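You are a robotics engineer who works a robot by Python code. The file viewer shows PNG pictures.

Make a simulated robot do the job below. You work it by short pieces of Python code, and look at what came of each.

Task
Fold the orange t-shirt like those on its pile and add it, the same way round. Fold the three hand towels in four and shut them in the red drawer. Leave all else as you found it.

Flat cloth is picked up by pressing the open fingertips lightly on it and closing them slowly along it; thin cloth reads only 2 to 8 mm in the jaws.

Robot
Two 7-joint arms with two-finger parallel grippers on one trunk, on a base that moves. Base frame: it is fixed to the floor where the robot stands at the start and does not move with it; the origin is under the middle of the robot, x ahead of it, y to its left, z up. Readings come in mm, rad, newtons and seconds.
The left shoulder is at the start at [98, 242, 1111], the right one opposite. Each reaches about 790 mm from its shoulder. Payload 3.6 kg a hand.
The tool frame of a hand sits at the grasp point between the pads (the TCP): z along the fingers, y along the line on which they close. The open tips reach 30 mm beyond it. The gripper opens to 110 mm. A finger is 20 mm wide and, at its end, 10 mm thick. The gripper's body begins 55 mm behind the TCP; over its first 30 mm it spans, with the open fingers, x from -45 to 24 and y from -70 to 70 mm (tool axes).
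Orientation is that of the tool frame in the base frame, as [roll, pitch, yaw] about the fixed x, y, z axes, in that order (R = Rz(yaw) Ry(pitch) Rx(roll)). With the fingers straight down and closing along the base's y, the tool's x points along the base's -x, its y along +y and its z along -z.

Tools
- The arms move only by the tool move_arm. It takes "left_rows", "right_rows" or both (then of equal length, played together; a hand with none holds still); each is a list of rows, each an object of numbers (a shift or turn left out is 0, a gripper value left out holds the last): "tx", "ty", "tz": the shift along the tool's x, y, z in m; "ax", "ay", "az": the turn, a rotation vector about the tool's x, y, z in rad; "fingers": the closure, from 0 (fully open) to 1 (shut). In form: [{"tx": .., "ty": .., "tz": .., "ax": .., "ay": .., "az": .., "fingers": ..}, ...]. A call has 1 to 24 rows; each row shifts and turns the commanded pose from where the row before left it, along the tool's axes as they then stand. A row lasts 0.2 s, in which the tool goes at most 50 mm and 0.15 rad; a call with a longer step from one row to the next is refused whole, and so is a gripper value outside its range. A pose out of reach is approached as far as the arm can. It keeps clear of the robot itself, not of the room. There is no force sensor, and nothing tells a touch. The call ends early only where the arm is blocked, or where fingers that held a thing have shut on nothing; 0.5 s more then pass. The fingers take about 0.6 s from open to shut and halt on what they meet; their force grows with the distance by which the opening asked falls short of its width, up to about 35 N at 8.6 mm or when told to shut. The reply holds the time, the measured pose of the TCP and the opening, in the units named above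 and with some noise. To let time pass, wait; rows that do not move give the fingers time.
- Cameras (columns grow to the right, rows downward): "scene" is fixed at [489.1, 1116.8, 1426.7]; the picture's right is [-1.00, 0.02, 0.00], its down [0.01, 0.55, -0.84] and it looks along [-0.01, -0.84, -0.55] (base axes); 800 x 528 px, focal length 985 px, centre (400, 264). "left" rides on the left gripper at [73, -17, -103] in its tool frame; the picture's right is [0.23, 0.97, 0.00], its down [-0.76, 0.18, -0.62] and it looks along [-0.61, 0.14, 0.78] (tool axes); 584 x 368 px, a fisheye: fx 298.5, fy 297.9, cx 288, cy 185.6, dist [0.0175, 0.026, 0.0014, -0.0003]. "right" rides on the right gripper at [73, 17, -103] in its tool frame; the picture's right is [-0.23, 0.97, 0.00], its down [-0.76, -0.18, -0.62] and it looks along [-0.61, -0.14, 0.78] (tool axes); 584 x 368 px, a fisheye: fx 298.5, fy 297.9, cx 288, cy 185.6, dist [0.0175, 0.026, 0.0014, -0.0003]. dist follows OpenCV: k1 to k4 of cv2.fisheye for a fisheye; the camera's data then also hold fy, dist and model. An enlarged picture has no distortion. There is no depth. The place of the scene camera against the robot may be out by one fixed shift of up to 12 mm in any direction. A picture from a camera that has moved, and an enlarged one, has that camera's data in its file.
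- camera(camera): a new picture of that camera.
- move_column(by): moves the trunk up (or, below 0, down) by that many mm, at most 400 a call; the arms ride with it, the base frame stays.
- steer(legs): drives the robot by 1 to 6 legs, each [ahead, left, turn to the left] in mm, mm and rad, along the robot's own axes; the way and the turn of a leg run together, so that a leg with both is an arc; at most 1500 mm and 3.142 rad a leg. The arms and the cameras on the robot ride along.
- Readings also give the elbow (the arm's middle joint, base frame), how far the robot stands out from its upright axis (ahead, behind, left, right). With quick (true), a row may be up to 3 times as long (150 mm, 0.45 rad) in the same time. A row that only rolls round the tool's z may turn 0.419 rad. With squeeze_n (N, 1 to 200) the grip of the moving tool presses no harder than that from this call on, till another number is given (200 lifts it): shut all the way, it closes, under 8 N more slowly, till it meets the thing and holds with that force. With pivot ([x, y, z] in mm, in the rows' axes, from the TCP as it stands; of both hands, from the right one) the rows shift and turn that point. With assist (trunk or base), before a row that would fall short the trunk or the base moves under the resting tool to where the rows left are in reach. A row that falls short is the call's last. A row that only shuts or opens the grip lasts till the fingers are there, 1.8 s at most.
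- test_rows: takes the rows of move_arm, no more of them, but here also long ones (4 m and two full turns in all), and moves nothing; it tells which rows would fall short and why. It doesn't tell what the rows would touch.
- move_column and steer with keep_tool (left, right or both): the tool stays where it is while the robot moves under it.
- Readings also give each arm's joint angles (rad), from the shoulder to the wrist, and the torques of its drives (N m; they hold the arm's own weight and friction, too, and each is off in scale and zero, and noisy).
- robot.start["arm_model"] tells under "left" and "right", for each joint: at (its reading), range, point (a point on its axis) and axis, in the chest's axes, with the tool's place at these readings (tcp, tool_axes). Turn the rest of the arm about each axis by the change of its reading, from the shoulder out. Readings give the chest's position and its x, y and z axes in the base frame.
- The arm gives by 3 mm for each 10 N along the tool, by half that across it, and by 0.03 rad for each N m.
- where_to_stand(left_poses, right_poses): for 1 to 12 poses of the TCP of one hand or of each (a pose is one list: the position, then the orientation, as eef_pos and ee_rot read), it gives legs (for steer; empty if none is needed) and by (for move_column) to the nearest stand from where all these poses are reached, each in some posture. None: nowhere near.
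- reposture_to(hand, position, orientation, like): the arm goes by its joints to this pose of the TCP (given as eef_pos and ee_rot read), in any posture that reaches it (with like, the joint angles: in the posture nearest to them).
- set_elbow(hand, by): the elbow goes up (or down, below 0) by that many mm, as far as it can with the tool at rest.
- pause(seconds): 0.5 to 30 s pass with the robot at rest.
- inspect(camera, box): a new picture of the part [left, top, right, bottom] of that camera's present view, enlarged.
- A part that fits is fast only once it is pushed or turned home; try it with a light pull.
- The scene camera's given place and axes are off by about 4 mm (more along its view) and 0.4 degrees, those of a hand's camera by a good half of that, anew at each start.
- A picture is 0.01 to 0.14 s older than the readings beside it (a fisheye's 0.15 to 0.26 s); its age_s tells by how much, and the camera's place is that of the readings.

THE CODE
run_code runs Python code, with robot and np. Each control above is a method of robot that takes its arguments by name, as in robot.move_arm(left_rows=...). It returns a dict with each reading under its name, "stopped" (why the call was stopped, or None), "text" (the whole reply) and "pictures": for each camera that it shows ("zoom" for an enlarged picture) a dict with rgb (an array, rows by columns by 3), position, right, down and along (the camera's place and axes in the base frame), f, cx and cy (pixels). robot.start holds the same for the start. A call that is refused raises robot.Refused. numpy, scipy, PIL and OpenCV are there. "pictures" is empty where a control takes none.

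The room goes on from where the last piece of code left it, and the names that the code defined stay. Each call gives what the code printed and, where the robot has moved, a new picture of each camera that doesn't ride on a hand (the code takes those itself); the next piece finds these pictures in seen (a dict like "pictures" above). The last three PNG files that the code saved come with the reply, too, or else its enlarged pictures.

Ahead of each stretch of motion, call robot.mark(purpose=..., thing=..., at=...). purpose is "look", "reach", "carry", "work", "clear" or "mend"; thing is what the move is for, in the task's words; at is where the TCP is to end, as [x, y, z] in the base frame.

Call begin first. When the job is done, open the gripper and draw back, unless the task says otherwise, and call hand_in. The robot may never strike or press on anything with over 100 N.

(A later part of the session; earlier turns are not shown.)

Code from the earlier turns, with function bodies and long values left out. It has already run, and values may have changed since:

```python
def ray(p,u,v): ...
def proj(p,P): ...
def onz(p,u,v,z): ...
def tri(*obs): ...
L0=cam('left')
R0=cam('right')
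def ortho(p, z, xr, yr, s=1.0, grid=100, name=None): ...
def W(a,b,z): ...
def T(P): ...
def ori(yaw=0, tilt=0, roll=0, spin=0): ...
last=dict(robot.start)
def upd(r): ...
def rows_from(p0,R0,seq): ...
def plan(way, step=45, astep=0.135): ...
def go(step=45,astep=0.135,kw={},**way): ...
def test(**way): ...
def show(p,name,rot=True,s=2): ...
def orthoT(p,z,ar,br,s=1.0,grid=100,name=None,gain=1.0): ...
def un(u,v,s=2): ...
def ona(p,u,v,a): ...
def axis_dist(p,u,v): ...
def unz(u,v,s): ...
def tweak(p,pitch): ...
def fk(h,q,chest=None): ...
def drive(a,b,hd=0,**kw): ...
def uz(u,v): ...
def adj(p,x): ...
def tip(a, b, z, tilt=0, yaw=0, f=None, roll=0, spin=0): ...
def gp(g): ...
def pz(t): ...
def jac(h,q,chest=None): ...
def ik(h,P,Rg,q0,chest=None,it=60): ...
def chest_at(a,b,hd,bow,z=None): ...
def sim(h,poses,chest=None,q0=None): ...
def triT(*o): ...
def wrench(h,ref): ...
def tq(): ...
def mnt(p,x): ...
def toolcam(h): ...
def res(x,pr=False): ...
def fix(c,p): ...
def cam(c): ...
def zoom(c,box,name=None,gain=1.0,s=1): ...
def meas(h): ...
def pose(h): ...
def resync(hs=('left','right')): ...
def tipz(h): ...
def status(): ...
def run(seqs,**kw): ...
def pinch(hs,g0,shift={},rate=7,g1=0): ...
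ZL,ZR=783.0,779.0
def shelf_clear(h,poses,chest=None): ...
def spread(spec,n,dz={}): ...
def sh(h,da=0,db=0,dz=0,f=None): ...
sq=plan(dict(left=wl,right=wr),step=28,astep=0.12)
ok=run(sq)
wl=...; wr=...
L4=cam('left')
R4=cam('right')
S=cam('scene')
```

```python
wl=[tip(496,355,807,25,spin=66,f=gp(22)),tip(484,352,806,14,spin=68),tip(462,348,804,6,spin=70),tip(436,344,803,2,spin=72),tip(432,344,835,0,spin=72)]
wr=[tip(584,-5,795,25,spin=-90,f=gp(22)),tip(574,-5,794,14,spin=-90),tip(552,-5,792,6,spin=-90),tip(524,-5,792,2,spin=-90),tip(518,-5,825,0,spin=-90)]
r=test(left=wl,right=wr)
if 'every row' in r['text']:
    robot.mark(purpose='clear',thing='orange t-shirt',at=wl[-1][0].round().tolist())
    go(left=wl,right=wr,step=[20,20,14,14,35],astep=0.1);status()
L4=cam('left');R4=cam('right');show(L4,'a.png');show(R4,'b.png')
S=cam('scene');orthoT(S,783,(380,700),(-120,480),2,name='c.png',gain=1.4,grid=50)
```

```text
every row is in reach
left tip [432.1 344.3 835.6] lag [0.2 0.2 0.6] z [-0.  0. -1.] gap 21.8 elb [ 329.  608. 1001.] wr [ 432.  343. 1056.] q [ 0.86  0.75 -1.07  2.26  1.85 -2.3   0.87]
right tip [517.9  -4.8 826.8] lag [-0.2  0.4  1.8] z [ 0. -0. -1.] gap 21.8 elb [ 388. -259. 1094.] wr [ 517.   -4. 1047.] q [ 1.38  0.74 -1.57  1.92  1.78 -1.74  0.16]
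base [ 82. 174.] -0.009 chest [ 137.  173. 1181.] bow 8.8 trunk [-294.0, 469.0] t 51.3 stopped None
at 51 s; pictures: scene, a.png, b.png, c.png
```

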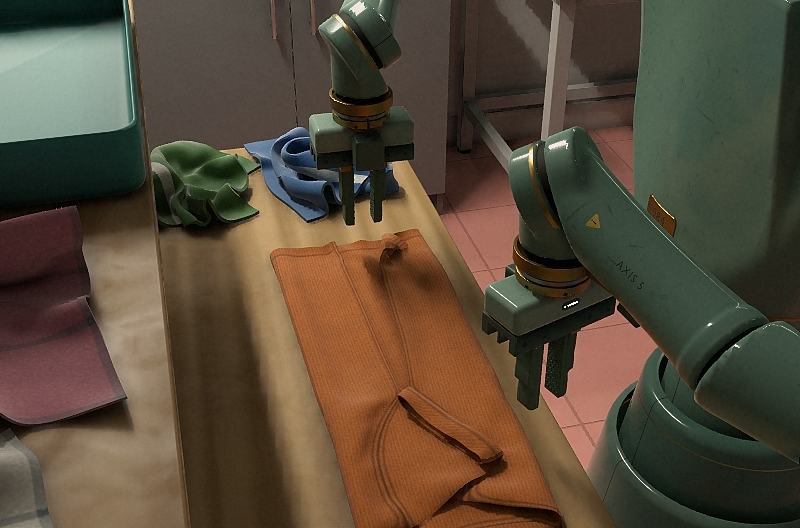

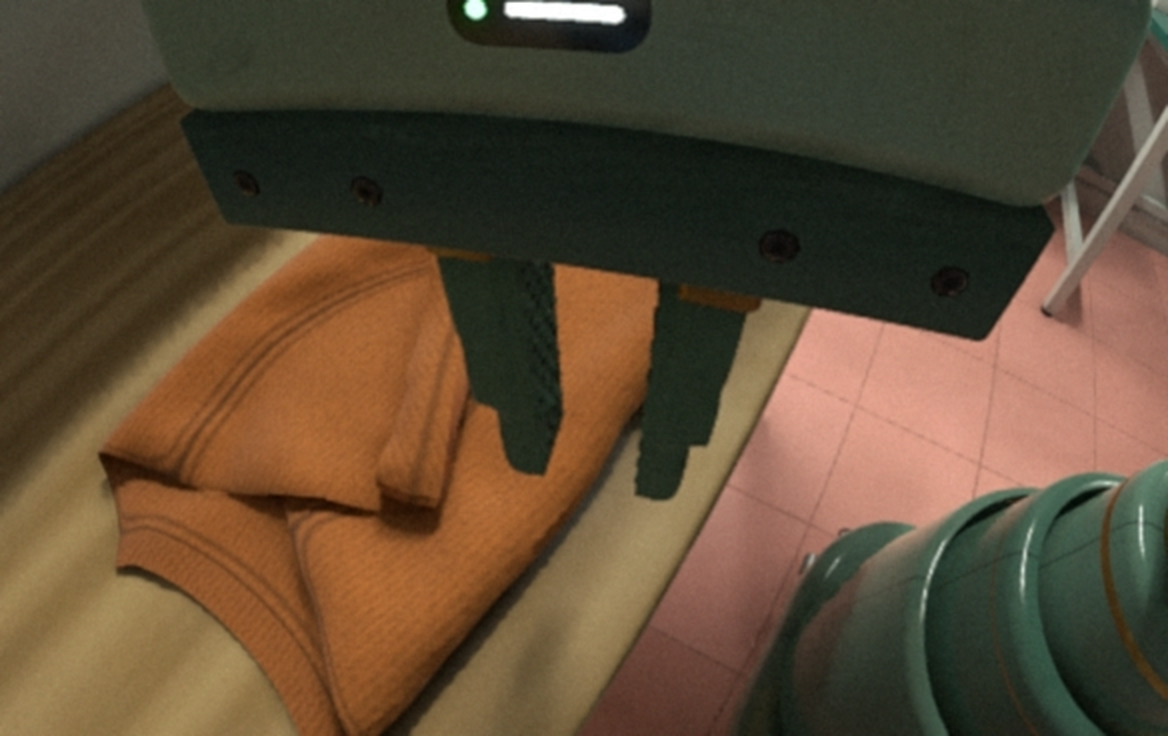

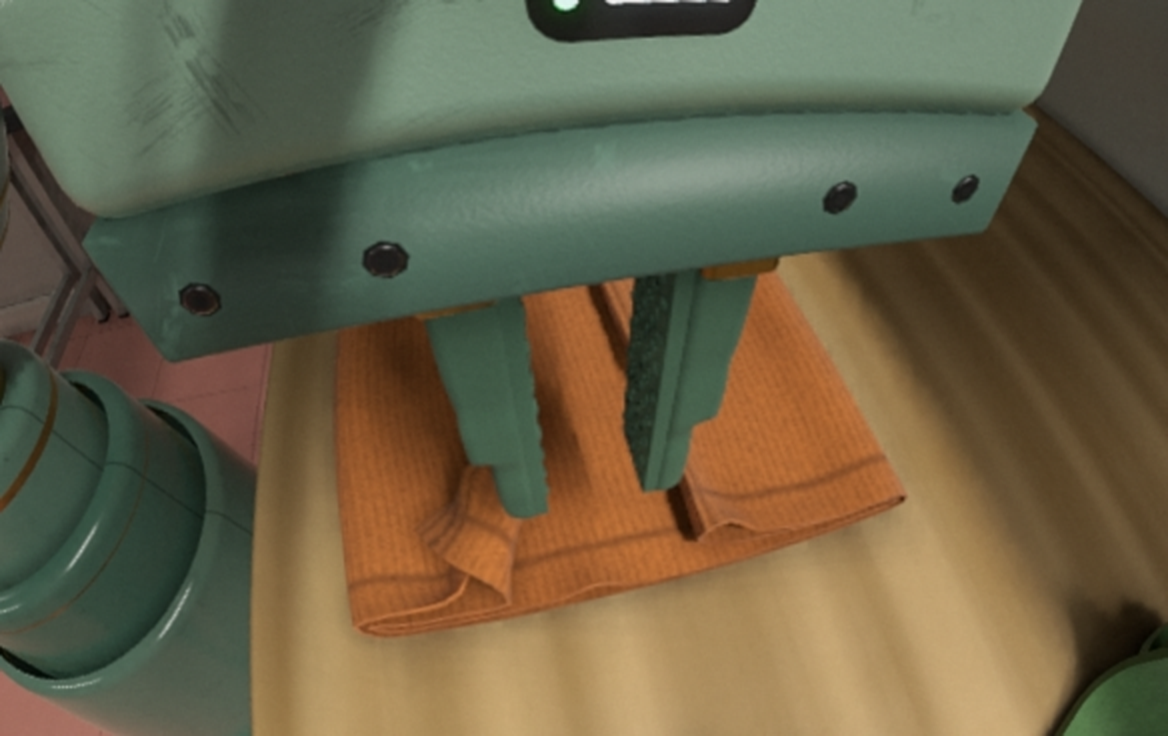

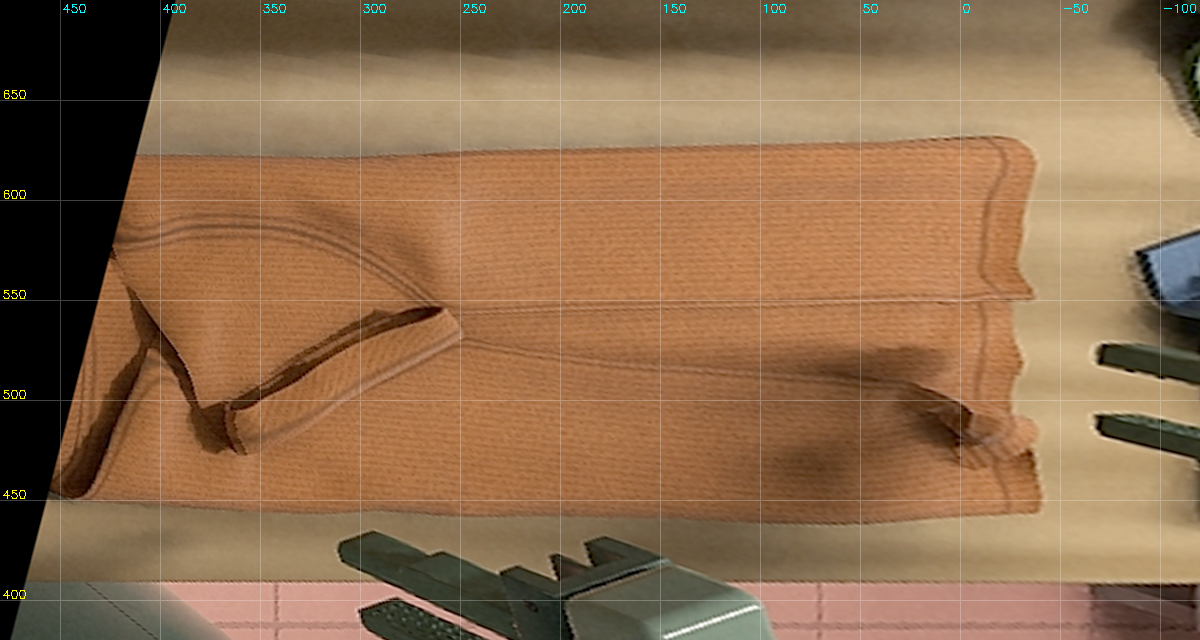

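```python
for uv in [(100,455),(118,571),(345,735)]: print('L',T(onz(L4,*un(*uv),788)).round(0))
for uv in [(360,632),(600,596),(906,498),(418,530),(700,540)]: print('R',T(onz(R4,*un(*uv),781)).round(0))
def chestm(a,b,hd,down):   # down = trunk travel left downwards (229 at the start)
    bow=12.6+(229-down)*0.064; return chest_at(a,b,hd,bow,887+down)
print(T(chestm(82,174,0,294)[0]))
def segd(A,B,C,D):
    s=np.linspace(0,1,15)[:,None];P=A+(B-A)*s;Q=C+(D-C)*s
    return np.linalg.norm(P[:,None]-Q[None],axis=2).min()
def armgap(ql,qr,chest):
    pl,_,Pl,_=fk('left',ql,chest);pr,_,Pr,_=fk('right',qr,chest)
    sl=[(Pl[3],Pl[5]),(Pl[5],pl+(Pl[5]-pl)*0.3)];sr=[(Pr[3],Pr[5]),(Pr[5],pr+(Pr[5]-pr)*0.3)]
    return [[round(segd(*x,*y)) for y in sr] for x in sl]
c1=chestm(120,90,0,294);c2=chestm(120,260,0,294)
ql=sim('left',[tip(590,170,ZL+60,-5,spin=130),tip(590,0,ZL,-12,spin=180)],c1);qr=sim('right',[tip(474,0,ZR,12)],c1);print(armgap(ql,qr,c1))
ql=sim('left',[tip(590,150,ZL+160,-12,roll=-8,spin=180)],c1,ql);qr=sim('right',[tip(474,150,ZR+160,12,roll=-8)],c1,qr);print(armgap(ql,qr,c1))
ql=sim('left',[tip(590,411,ZL+26,-12,roll=-25,spin=180)],c2,ql);qr=sim('right',[tip(474,411,ZR+26,12,roll=-25)],c2,qr);print(armgap(ql,qr,c2))
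```

```text
L [627. 442. 788.]
L [572. 465. 788.]
L [460. 447. 788.]
R [442. -22. 781.]
R [516. -24. 781.]
R [628. -21. 781.]
R [464.   9. 781.]
R [551. -14. 781.]
[ 135.13205597  174.         1181.        ]
left [593. 170. 873.] err 0 worst 0 q [ 1.    0.26 -0.95  1.59  1.93 -2.52 -0.26] elb [436. 390. 990.] wr [ 609.  170. 1063.] d 462.0
left [596.  -0. 814.] err 0 worst 0 q [ 1.06 -0.36 -0.86  0.73  1.38 -2.16 -1.56] elb [ 429.  202. 1019.] wr [ 636.    0. 1000.] d 582.0
right [468.  -0. 810.] err 0 worst 0 q [ 1.2   0.54 -1.72  2.16  1.34 -1.84  2.28] elb [ 437. -287. 1035.] wr [428.   0. 996.] d 334.0
[[146, 146], [202, 152]]
left [596. 154. 974.] err 0 worst 0 q [ 1.2   0.25 -0.89  1.56  2.44 -2.71 -0.85] elb [ 469.  388. 1043.] wr [ 635.  181. 1158.] d 468.0
right [468. 154. 970.] err 0 worst 0 q [ 1.69 -0.08 -1.62  1.85  2.13 -2.16  2.68] elb [ 501.  -99. 1167.] wr [ 429.  181. 1154.] d 409.0
[[168, 157], [194, 152]]
left [596. 424. 838.] err 0 worst 0 q [ 0.62  0.14 -0.15  1.54  2.03 -2.86 -1.41] elb [359. 540. 916.] wr [ 632.  504. 1006.] d 472.0
right [468. 424. 834.] err 68 worst 68 q [ 1.03 -0.38 -1.5   1.13  1.76 -2.69  2.69] elb [ 409.  161. 1002.] wr [455. 446. 986.] d 538.0
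[[87, 87], [170, 140]]
at 51 s; pictures: none, as the robot has not moved
```

```python
print('side table leg foot',T(onz(L0,392,2,0)).round(0),'corner',T(onz(L0,508,74,777)).round(0),'table leg foot',T(onz(L0,146,35,0)).round(0),T(onz(R0,242,59,0)).round(0))
c1=chestm(120,90,0,294);c2=chestm(110,250,18,294)
ql=sim('left',[tip(590,170,ZL+60,-5,spin=130),tip(590,0,ZL,-12,spin=180),tip(590,190,ZL+160,-12,roll=-6,spin=180)],c1);qr=sim('right',[tip(474,0,ZR,12),tip(474,190,ZR+160,12,roll=-6)],c1);print(armgap(ql,qr,c1))
for s in (0.25,0.5,0.75,1):
    c=chestm(120-10*s,90+160*s,18*s,294)
    ql=ik('left',*tip(590,190,ZL+160,-12,roll=-6,spin=180)[:2],ql,c)[0];qr=ik('right',*tip(474,190,ZR+160,12,roll=-6)[:2],qr,c)[0]
print(ql.round(2),qr.round(2),armgap(ql,qr,c2))
ql=sim('left',[tip(590,335,ZL+160,-12,roll=-12,spin=180),tip(590,411,ZL+26,-12,roll=-20,spin=180)],c2,ql);qr=sim('right',[tip(474,335,ZR+160,12,roll=-12),tip(474,411,ZR+26,12,roll=-20)],c2,qr);print(armgap(ql,qr,c2))
```

```text
side table leg foot [361. 637.   0.] corner [398. 562. 777.] table leg foot [ 463. -282.    0.] [ 446. -293.    0.]
left [593. 170. 873.] err 0 worst 0 q [ 1.    0.26 -0.95  1.59  1.93 -2.52 -0.26] elb [436. 390. 990.] wr [ 609.  170. 1063.] d 462.0
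left [596.  -0. 814.] err 0 worst 0 q [ 1.06 -0.36 -0.86  0.73  1.38 -2.16 -1.56] elb [ 429.  202. 1019.] wr [ 636.    0. 1000.] d 582.0
left [596. 193. 974.] err 0 worst 0 q [ 1.22  0.36 -0.91  1.61  2.5  -2.72 -0.87] elb [ 465.  420. 1051.] wr [ 636.  213. 1159.] d 459.0
right [468.  -0. 810.] err 0 worst 0 q [ 1.2   0.54 -1.72  2.16  1.34 -1.84  2.28] elb [ 437. -287. 1035.] wr [428.   0. 996.] d 334.0
right [468. 193. 970.] err 0 worst 0 q [ 1.66 -0.17 -1.6   1.72  2.09 -2.15  2.64] elb [ 494.  -69. 1159.] wr [ 428.  213. 1155.] d 435.0
[[166, 155], [196, 152]]
[ 1.77 -0.39 -1.78  0.82  2.52 -1.74 -1.7 ] [ 1.72  0.7  -1.68  2.5   2.09 -2.11  2.85] [[157, 157], [181, 142]]
left [596. 341. 974.] err 0 worst 0 q [ 1.77 -0.03 -1.74  1.08  2.53 -1.74 -1.84] elb [ 412.  562. 1189.] wr [ 635.  381. 1156.] d 545.0
left [596. 421. 839.] err 0 worst 0 q [ 1.47  0.15 -1.72  1.    2.33 -1.53 -2.2 ] elb [ 386.  612. 1097.] wr [ 633.  486. 1013.] d 554.0
right [468. 341. 970.] err 0 worst 0 q [ 1.77  0.14 -1.7   1.96  2.25 -2.14  2.89] elb [ 556.  123. 1190.] wr [ 429.  381. 1152.] d 382.0
right [468. 421. 835.] err 0 worst 0 q [ 1.43 -0.2  -1.82  1.34  2.   -2.14  2.7 ] elb [ 498.  215. 1085.] wr [ 431.  486. 1009.] d 507.0
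[[108, 108], [191, 150]]
at 51 s; pictures: none, as the robot has not moved
```

```python
robot.mark(purpose='reach',thing='orange t-shirt',at=W(590,0,830).round().tolist())
r=drive(120,90,0,keep_tool='right');resync();status()
wl=[tip(560,190,ZL+65,-4,spin=120,f=gp(34)),tip(595,40,ZL+45,-11,spin=172),tip(592,1,ZL+22,-12,spin=180)]
wr=[tip(490,-5,ZR+55,6,spin=-45,f=gp(34)),tip(474,0,ZR+42,11,spin=-6),tip(474,0,ZR+22,12,spin=0)]
r=test(left=wl+[tip(592,1,ZL,-12,spin=180),tip(592,205,ZL+160,-12,roll=-6,spin=180)],right=wr+[tip(474,0,ZR,12),tip(474,205,ZR+160,12,roll=-6)])
if 'every row' in r['text']:
    go(left=wl,right=wr);status()
L4=cam('left');R4=cam('right');show(L4,'a.png');show(R4,'b.png')
```

```text
left tip [468.7 263.2 835.3] lag [0. 0. 0.] z [-0.  0. -1.] gap 21.8 elb [ 363.  527. 1001.] wr [ 469.  262. 1056.] q [ 0.86  0.75 -1.07  2.26  1.85 -2.3   0.87]
right tip [517.9  -5.3 826.6] lag [0. 0. 0.] z [-0.  0. -1.] gap 21.8 elb [ 461. -287. 1086.] wr [ 518.   -6. 1047.] q [ 1.4   0.54 -1.64  1.98  1.77 -1.77  0.45]
base [118.  93.] 0.004 chest [ 174.   89. 1181.] bow 8.8 trunk [-294.0, 469.0] t 53.7 stopped None
every row is in reach
left tip [591.3   2.1 804.9] lag [-0.8  1.2 -0.1] z [-0.2  -0.   -0.98] gap 33.7 elb [ 441.  217. 1025.] wr [ 636.    2. 1023.] q [ 1.11 -0.3  -0.96  0.82  1.56 -2.21 -1.45]
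right tip [4.743e+02 1.000e-01 8.005e+02] lag [ 0.3 -0.1 -0.5] z [ 0.21  0.   -0.98] gap 33.7 elb [ 457. -283. 1070.] wr [ 4.280e+02 -1.000e+00  1.018e+03] q [ 1.36  0.53 -1.81  2.22  1.41 -1.78  2.34]
base [118.  93.] 0.004 chest [ 174.   90. 1181.] bow 8.8 trunk [-294.0, 469.0] t 57.9 stopped None
at 58 s; pictures: scene, a.png, b.png
```

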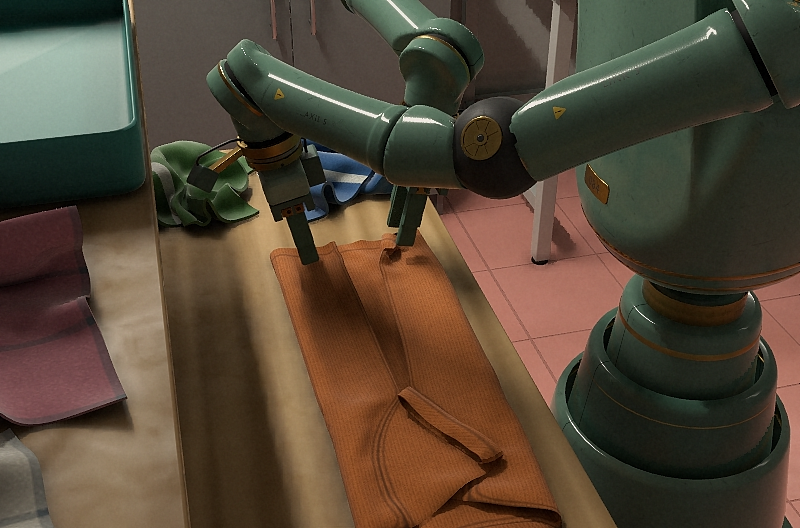

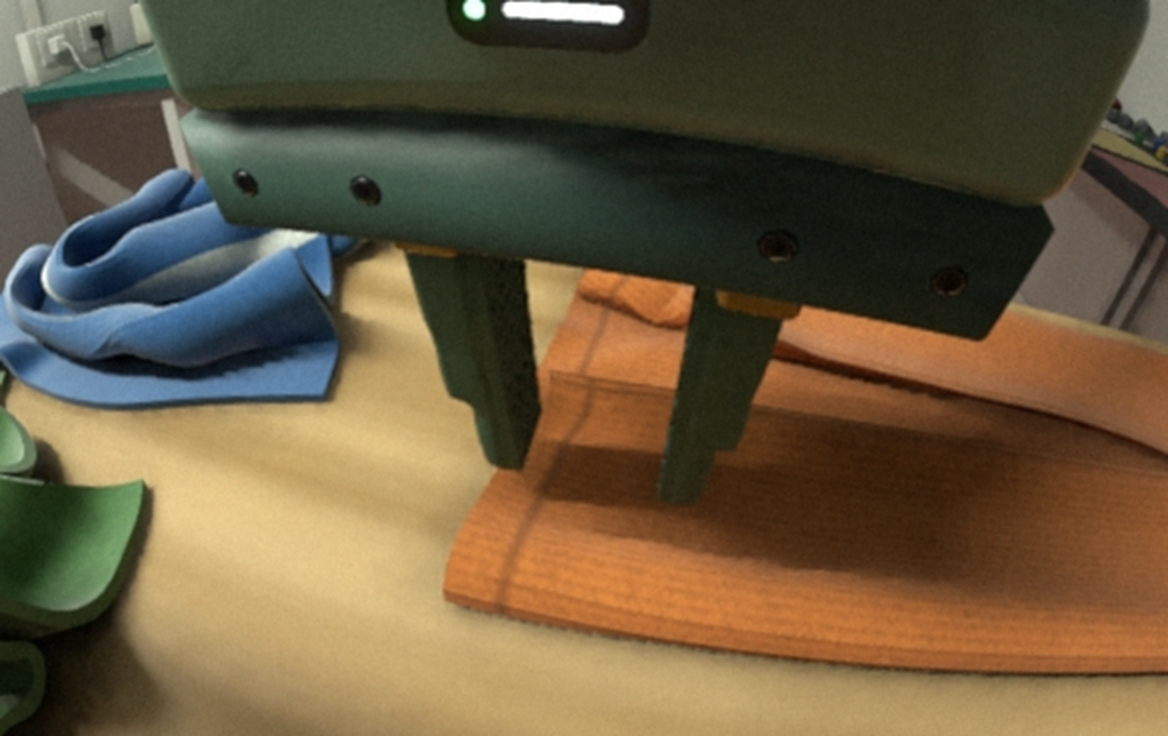

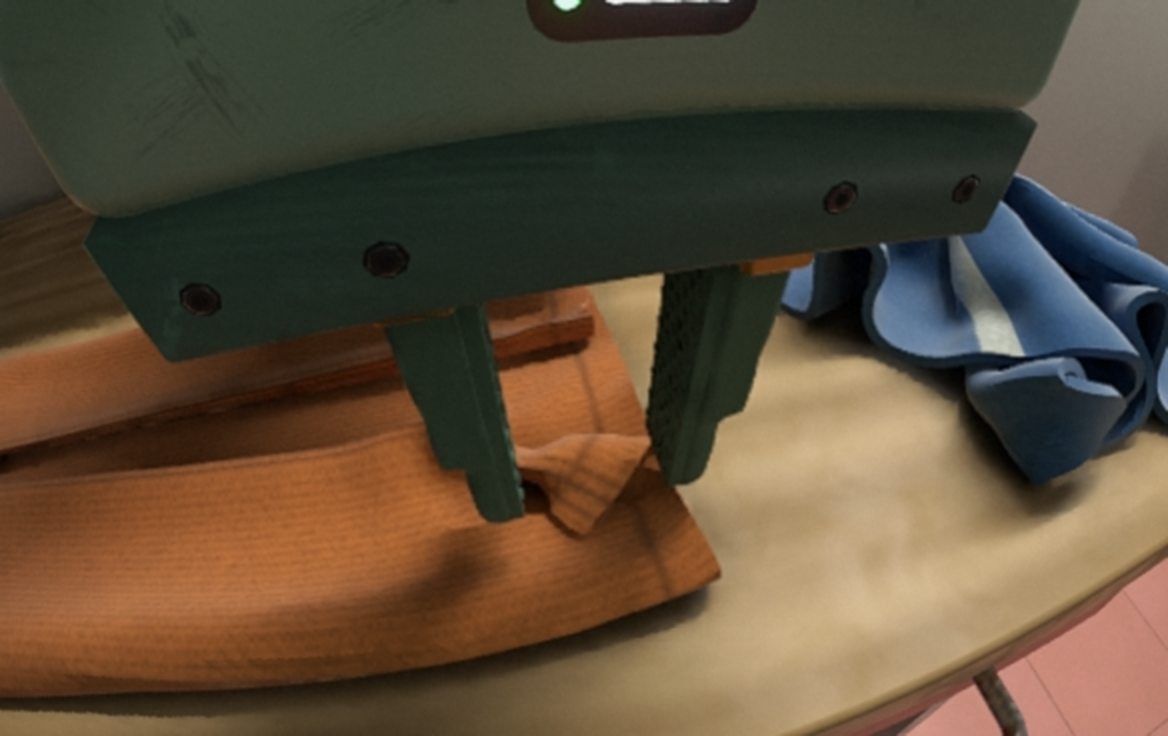

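```python
np.set_printoptions(suppress=True)
for uv in [(444,595),(490,485),(550,372)]: print('L',T(onz(L4,*un(*uv),786)).round(0))
for uv in [(720,574),(680,490),(640,400)]: print('R',T(onz(R4,*un(*uv),783)).round(0))
```

```text
L [633. -30. 786.]
L [595. -30. 786.]
L [542. -27. 786.]
R [446. -27. 783.]
R [475. -26. 783.]
R [514. -25. 783.]
at 58 s; pictures: none, as the robot has not moved
```

```python
wl=[tip(590,-4,ZL+10,-12,spin=180),tip(590,-4,ZL+0,-12,spin=180)];wr=[tip(472,-3,ZR+10,12),tip(472,-3,ZR-1,12)]
robot.mark(purpose='reach',thing='orange t-shirt',at=wl[-1][0].round().tolist())
go(left=wl,right=wr,step=[15,7]);status()
L4=cam('left');R4=cam('right');show(L4,'a.png');show(R4,'b.png')
```

```text
left tip [589.5  -3.4 787.2] lag [-0.7  0.8  4.2] z [-0.2  -0.01 -0.98] gap 33.7 elb [ 437.  207. 1026.] wr [ 634.   -2. 1005.] q [ 1.11 -0.33 -0.97  0.74  1.49 -2.11 -1.53]
right tip [472.1  -2.2 781.7] lag [0.  0.8 3.7] z [ 0.21  0.   -0.98] gap 33.8 elb [ 450. -285. 1058.] wr [425.  -3. 999.] q [ 1.31  0.53 -1.83  2.18  1.34 -1.75  2.31]
base [118.  93.] 0.004 chest [ 173.   91. 1181.] bow 8.7 trunk [-294.0, 469.0] t 59.0 stopped None
at 59 s; pictures: scene, a.png, b.png
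```

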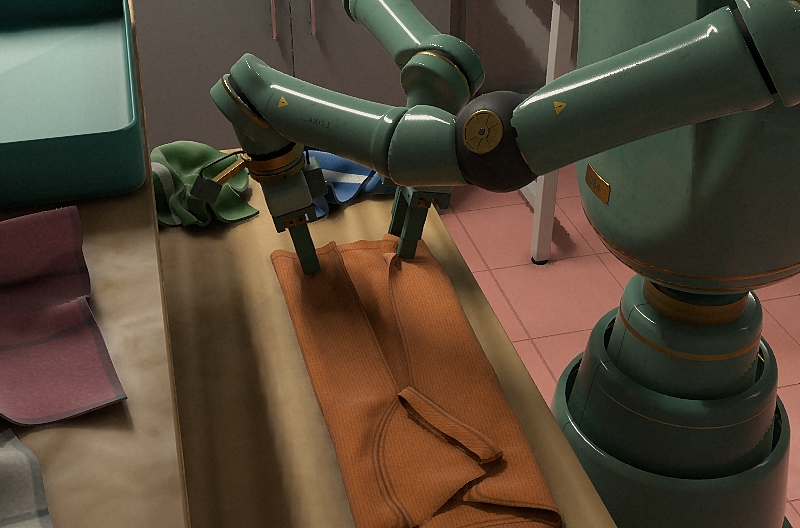

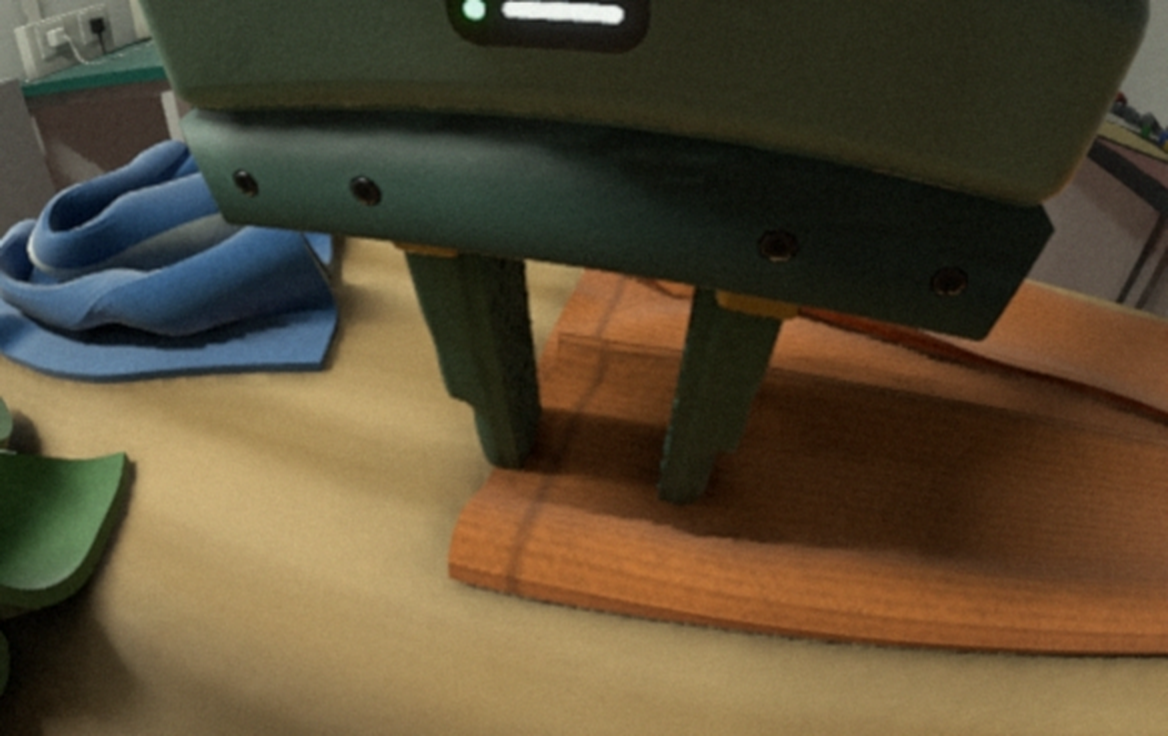

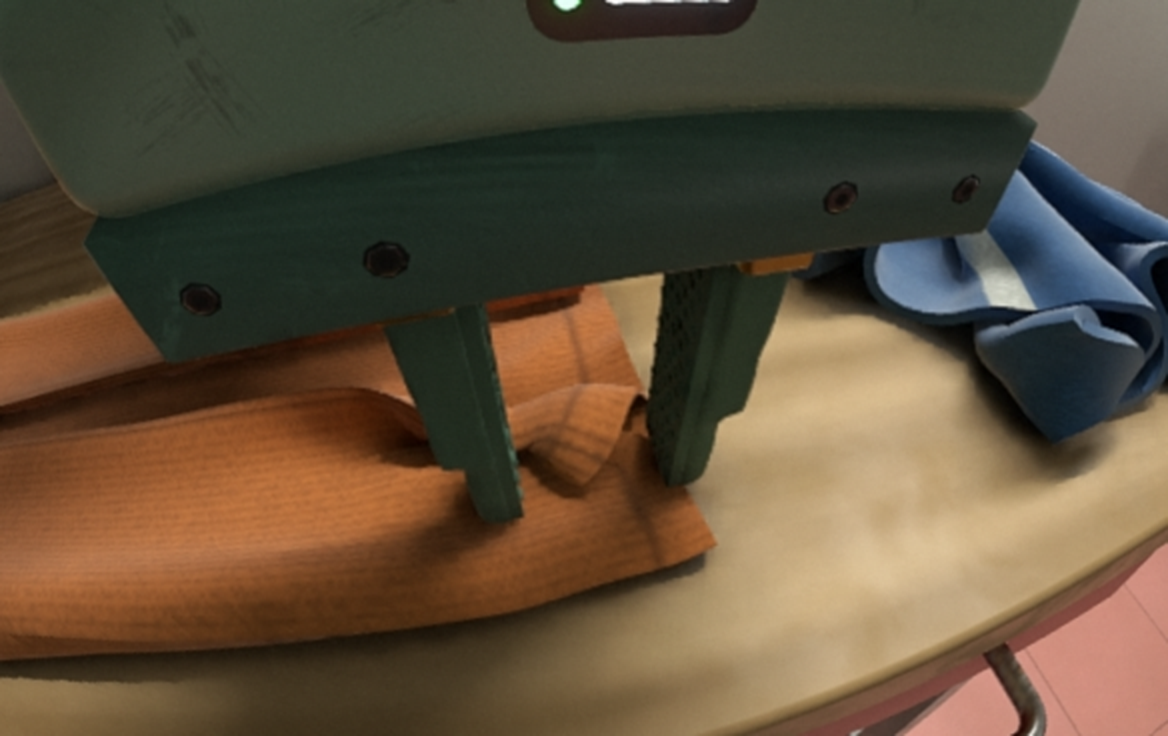

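```python
robot.mark(purpose='work',thing='orange t-shirt',at=W(590,411,840).round().tolist())
pinch(['left','right'],34,{'left':(0,12,0.7),'right':(0,12,0.3)},rate=6);status()
if min(last['left_finger_gap'],last['right_finger_gap'])>4.5:
    path=[(16,22,0),(50,80,-2),(100,130,-4),(150,155,-5),(205,160,-6)]
    wl=[tip(589,b,ZL+z,-12,roll=r_,spin=180) for b,z,r_ in path];wr=[tip(473,b+1,ZR+z,12,roll=r_) for b,z,r_ in path]
    go(left=wl,right=wr,step=32);status()
L4=cam('left');R4=cam('right');show(L4,'a.png');show(R4,'b.png')
```

```text
left tip [589.4   6.8 787.3] lag [-0.8 -1.   3.6] z [-0.2  -0.01 -0.98] gap 5.9 elb [ 437.  221. 1017.] wr [ 633.    8. 1006.] q [ 1.09 -0.29 -0.97  0.82  1.52 -2.16 -1.5 ]
right tip [471.8   8.9 781.7] lag [-0.3  0.1  3.4] z [ 0.21 -0.01 -0.98] gap 6.5 elb [ 456. -272. 1056.] wr [425.  10. 999.] q [ 1.31  0.49 -1.83  2.16  1.36 -1.78  2.34]
base [118.  93.] 0.004 chest [ 173.   90. 1181.] bow 8.8 trunk [-294.0, 469.0] t 60.6 stopped None
left tip [589.1 205.1 942.4] lag [ 0.2  0.1 -0.6] z [-0.21 -0.1  -0.97] gap 3.2 elb [ 466.  450. 1080.] wr [ 634.  228. 1159.] q [ 1.33  0.47 -1.08  1.64  2.4  -2.43 -1.1 ]
right tip [473.  206.  938.8] lag [-0.1 -0.2 -0.2] z [ 0.21 -0.1  -0.97] gap 4.0 elb [ 491.  -53. 1180.] wr [ 426.  228. 1155.] q [ 1.74 -0.23 -1.66  1.67  2.08 -2.02  2.58]
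base [118.  93.] 0.004 chest [ 174.   90. 1181.] bow 8.8 trunk [-294.0, 469.0] t 63.3 stopped None
at 64 s; pictures: scene, a.png, b.png
```

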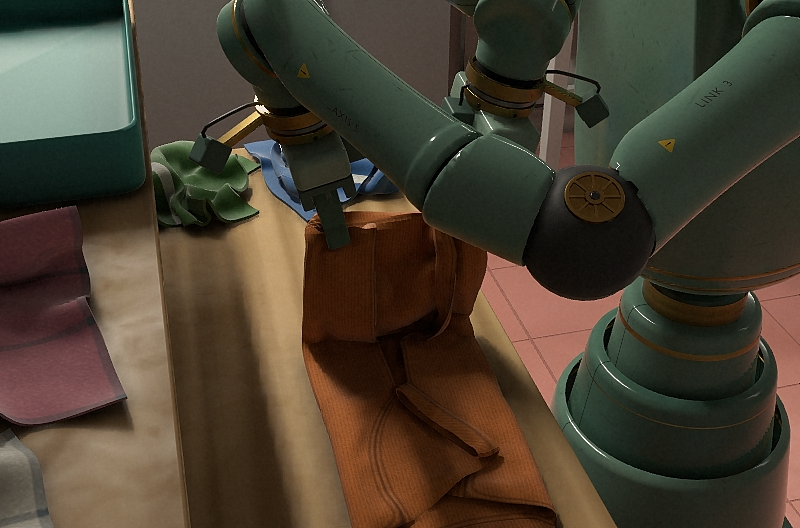

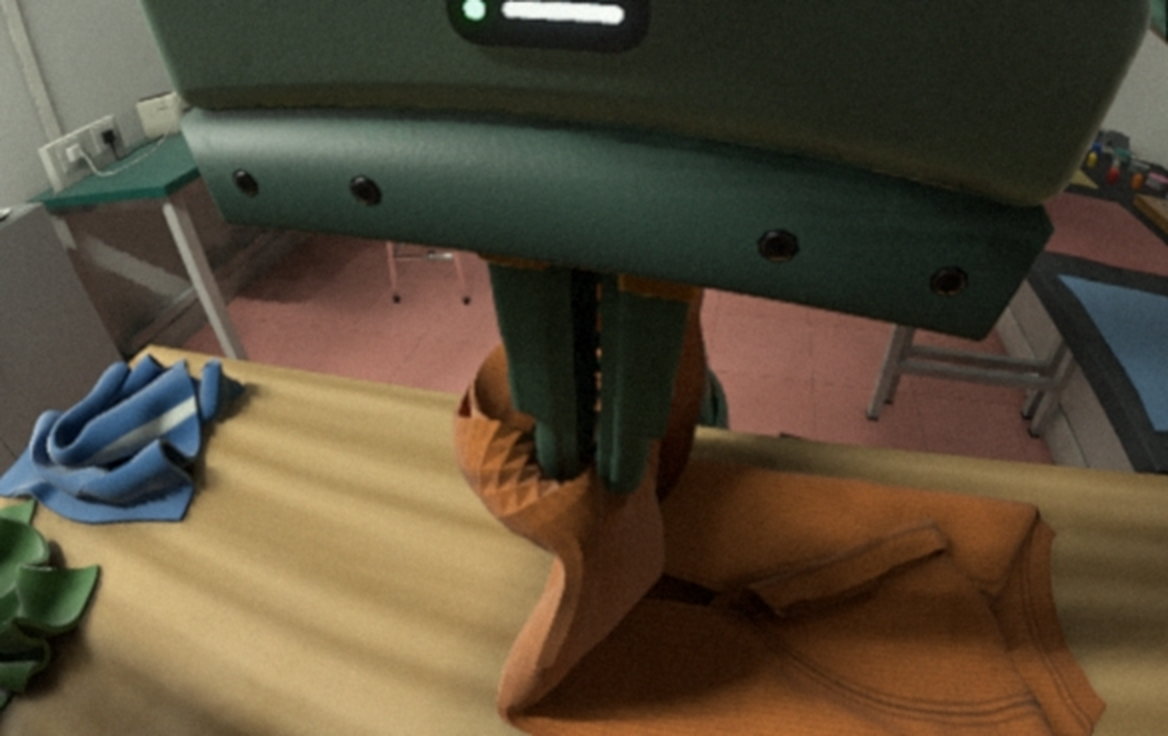

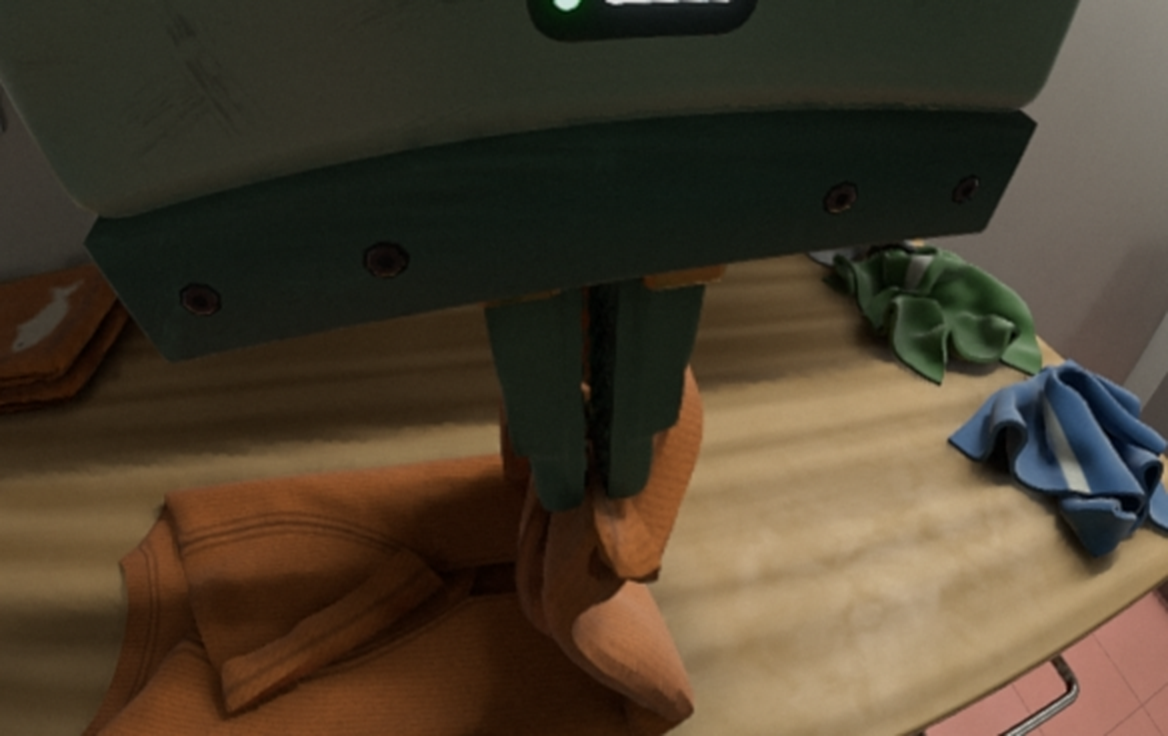

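```python
zoom('left',[220,0,420,200],'a.png',gain=1.5,s=1.6);zoom('right',[190,0,390,200],'b.png',gain=1.6,s=1.6);zoom('scene',[270,170,520,370],'c.png',gain=1.5,s=1.3)
```

```text
at 64 s; pictures: a.png, b.png, c.png
```

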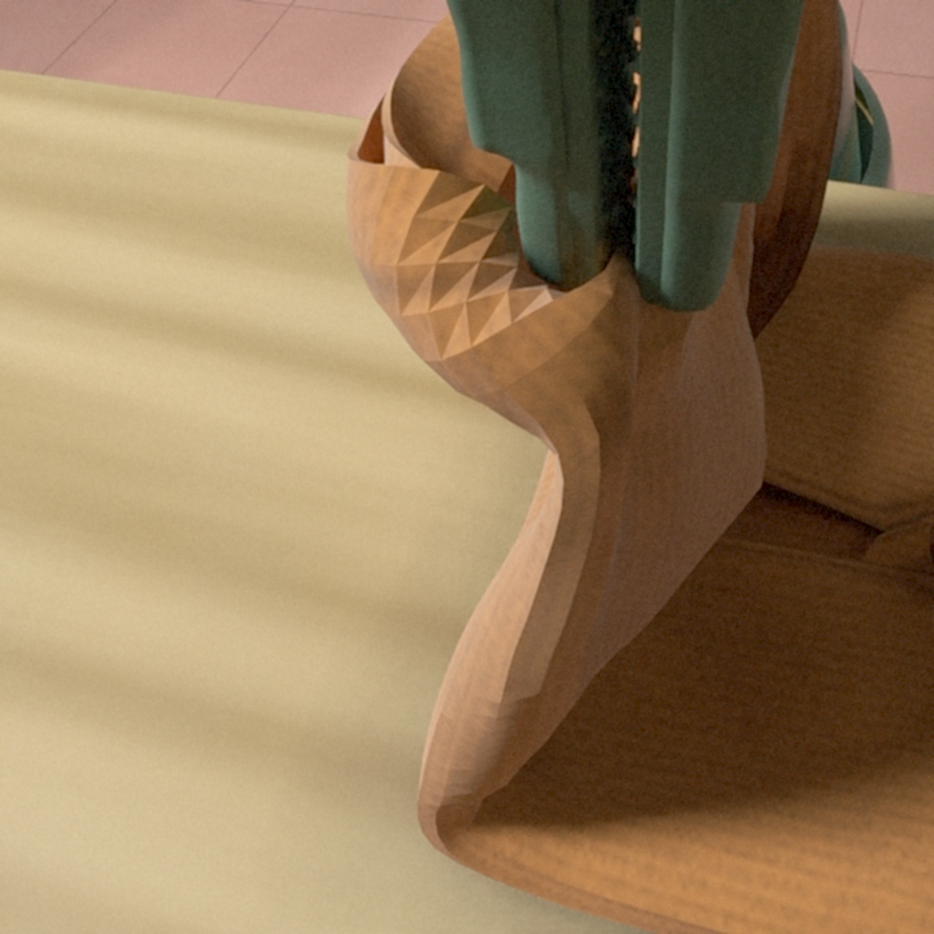

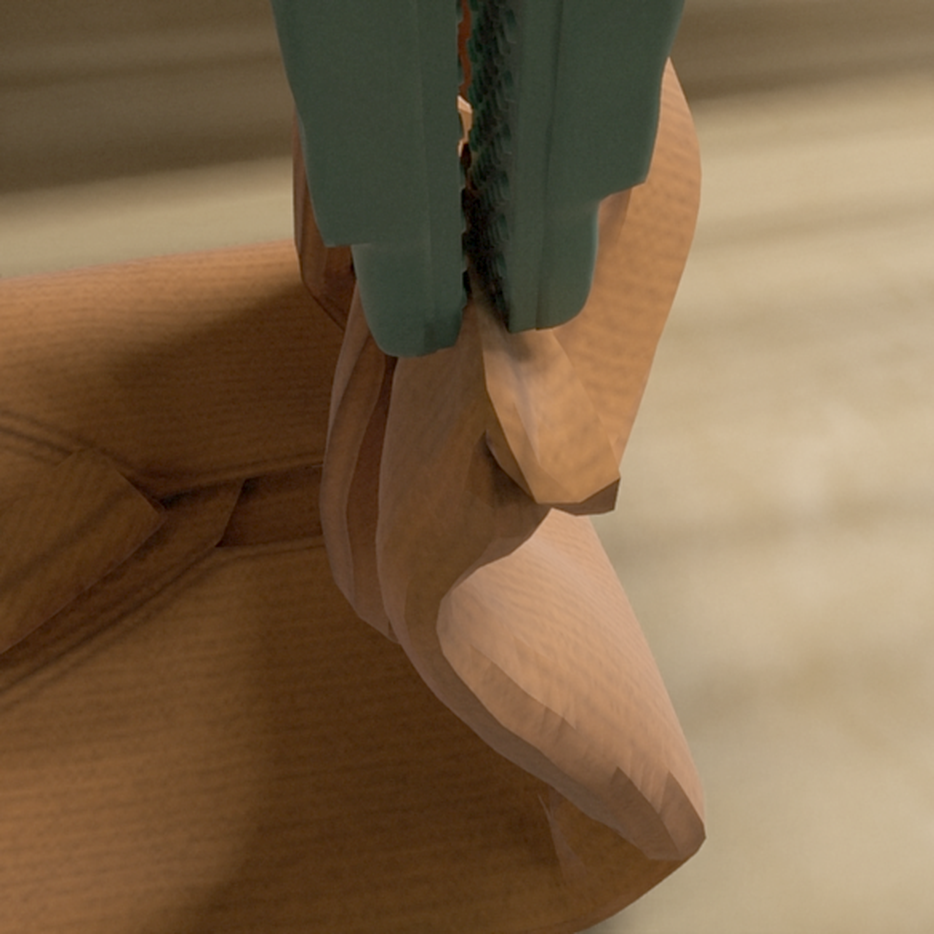

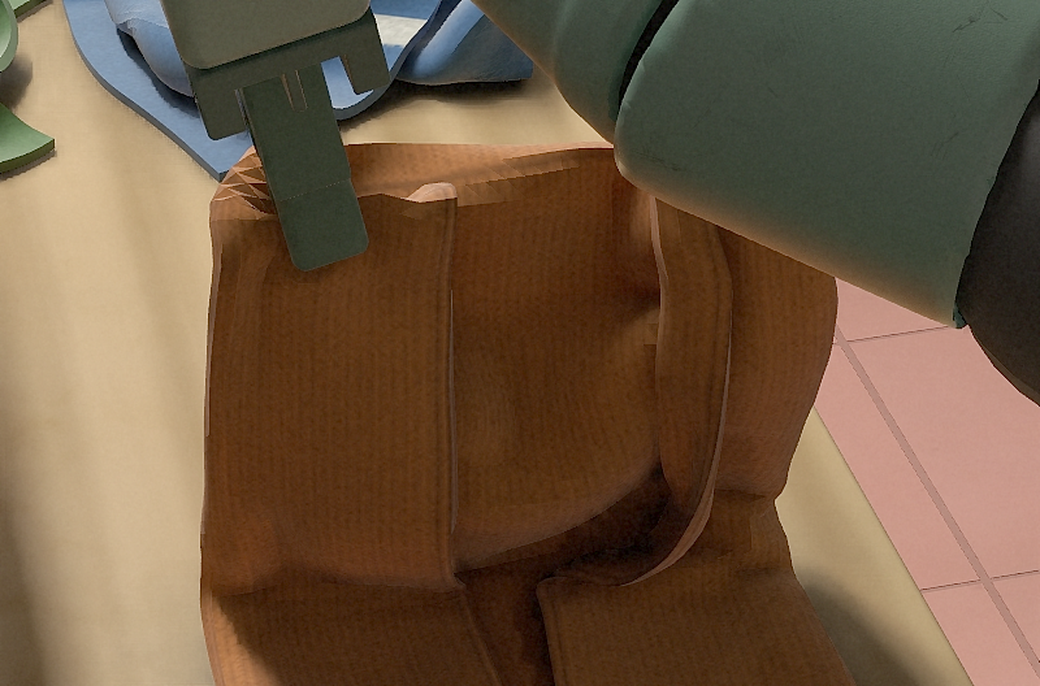

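```python
r=drive(112,250,14,keep_tool='both');status();resync()
path=[(270,160,-9),(330,150,-12),(368,115,-15),(394,70,-18),(406,30,-20)]
wl=[tip(587,b,ZL+z,-12,roll=r_,spin=180) for b,z,r_ in path];wr=[tip(475,b+2,ZR+z,12,roll=r_) for b,z,r_ in path]
r=test(left=wl,right=wr)
if 'every row' in r['text']:
    go(left=wl,right=wr,step=[34,32,28,26,22]);status()
L4=cam('left');R4=cam('right');show(L4,'a.png');show(R4,'b.png')
```

```text
left tip [589.2 207.1 942.3] lag [ 0.3  2.2 -0.7] z [-0.21 -0.11 -0.97] gap 3.2 elb [ 424.  424. 1113.] wr [ 634.  230. 1158.] q [ 1.43 -0.4  -1.08  0.81  2.05 -2.34 -1.37]
right tip [473.5 207.1 938.6] lag [ 0.6  0.9 -0.4] z [ 0.2  -0.1  -0.97] gap 4.0 elb [ 550.  -29. 1201.] wr [ 428.  229. 1155.] q [ 1.82  0.53 -1.76  2.4   2.05 -1.97  2.77]
base [113. 248.] 0.241 chest [ 167.  261. 1182.] bow 8.8 trunk [-295.0, 468.0] t 67.8 stopped None
every row is in reach
left tip [586.2 405.9 812.6] lag [-0.8 -0.  -0.5] z [-0.19 -0.35 -0.92] gap 3.2 elb [362. 594. 996.] wr [ 628.  482. 1017.] q [ 1.03  0.18 -0.89  1.21  1.9  -2.14 -1.83]
right tip [474.7 408.6 809. ] lag [-0.3  0.6  0. ] z [ 0.19 -0.34 -0.92] gap 4.0 elb [ 487.  216. 1110.] wr [ 431.  483. 1014.] q [ 1.52 -0.31 -1.92  1.28  2.04 -2.    2.59]
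base [113. 248.] 0.241 chest [ 167.  262. 1182.] bow 8.8 trunk [-295.0, 468.0] t 71.0 stopped None
at 71 s; pictures: scene, a.png, b.png
```

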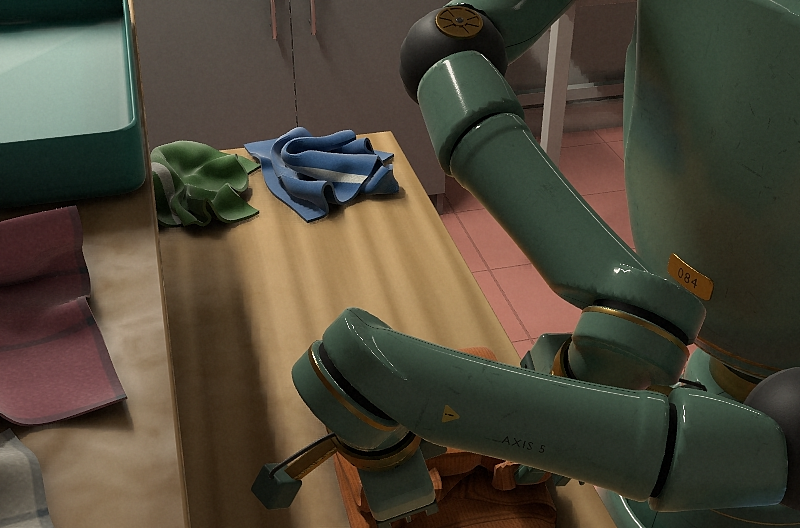

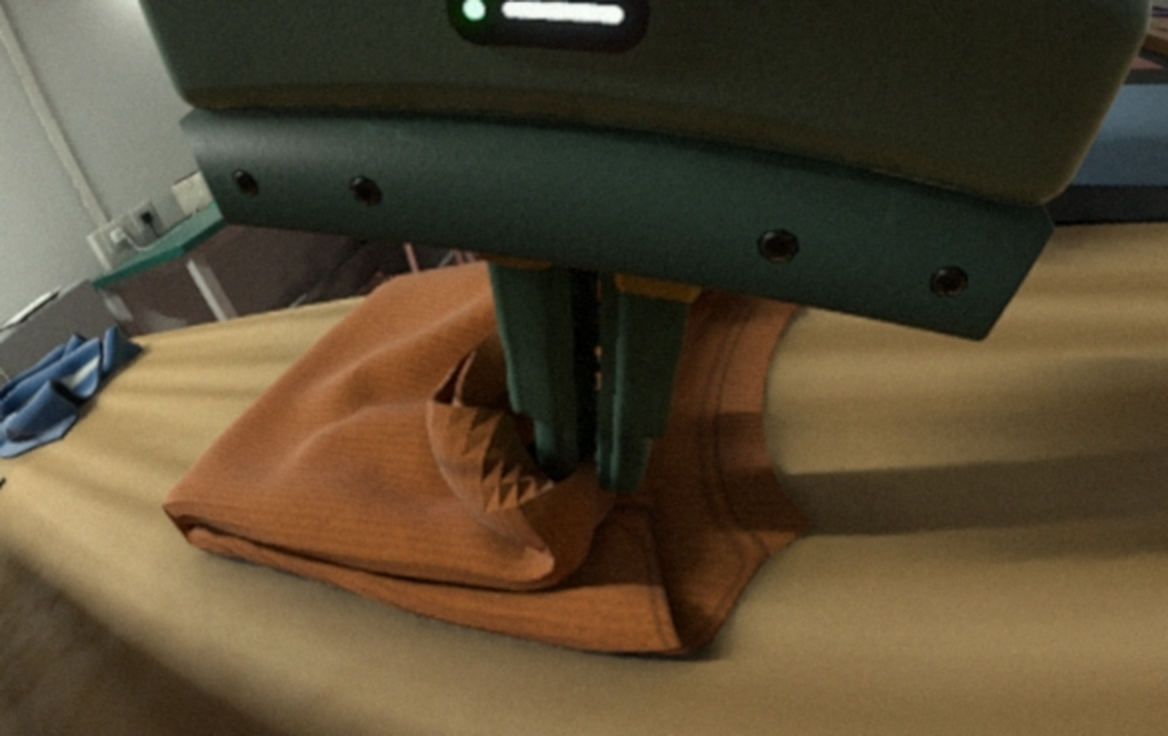

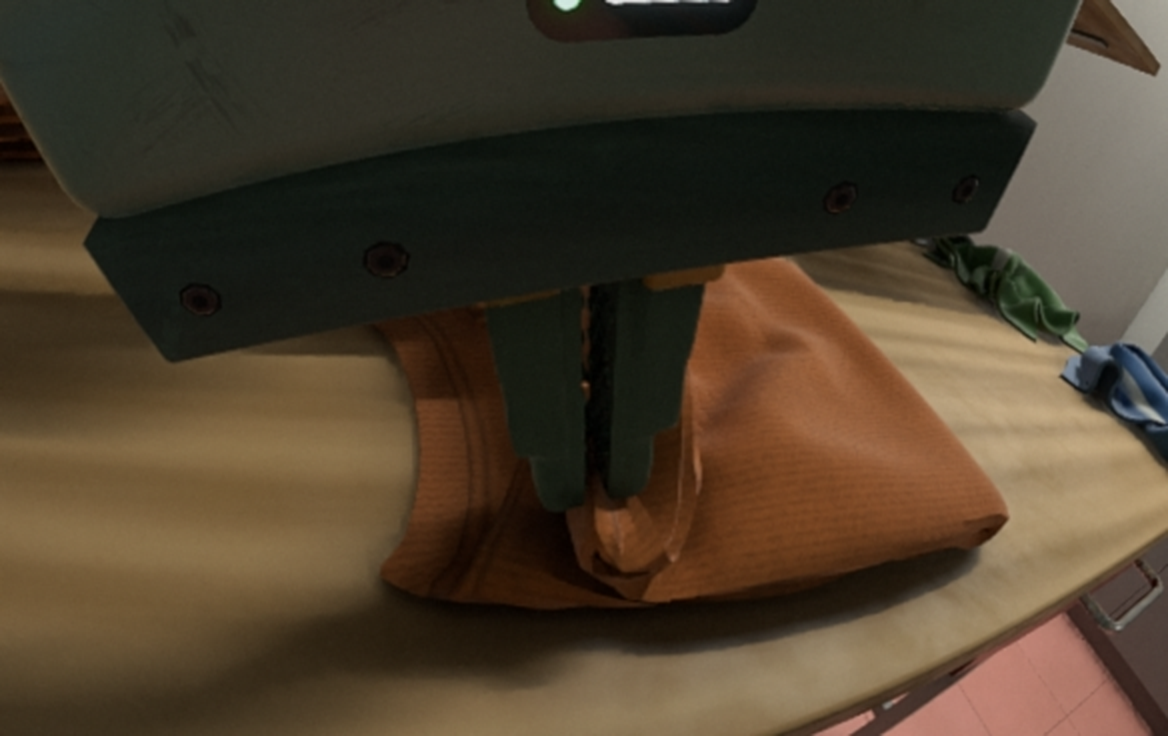

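```python
for n,uv,z in [('fold far',(165,508),797),('fold far low',(190,542),787),('shoulder far',(695,650),786),('collar far',(808,530),785),('neck mid',(765,400),785),('hem back',(428,405),810)]: print('L',n,T(onz(L4,*un(*uv),z)).round(0))
for n,uv,z in [('fold near',(1007,520),793),('fold far',(790,260),793),('collar near',(382,574),781),('shoulder near',(440,600),785),('neck mid',(418,440),781),('collar far',(372,326),781)]: print('R',n,T(onz(R4,*un(*uv),z)).round(0))
zoom('left',[220,30,420,230],'a.png',gain=1.5,s=1.6);zoom('right',[190,30,390,230],'b.png',gain=1.6,s=1.6)
```

```text
L fold far [618. 188. 797.]
L fold far low [626. 211. 787.]
L shoulder far [627. 433. 786.]
L collar far [589. 457. 785.]
L neck mid [535. 440. 785.]
L hem back [561. 329. 810.]
R fold near [445. 217. 793.]
R fold far [675. 190. 793.]
R collar near [466. 459. 781.]
R shoulder near [455. 446. 785.]
R neck mid [515. 445. 781.]
R collar far [577. 459. 781.]
at 71 s; pictures: a.png, b.png
```

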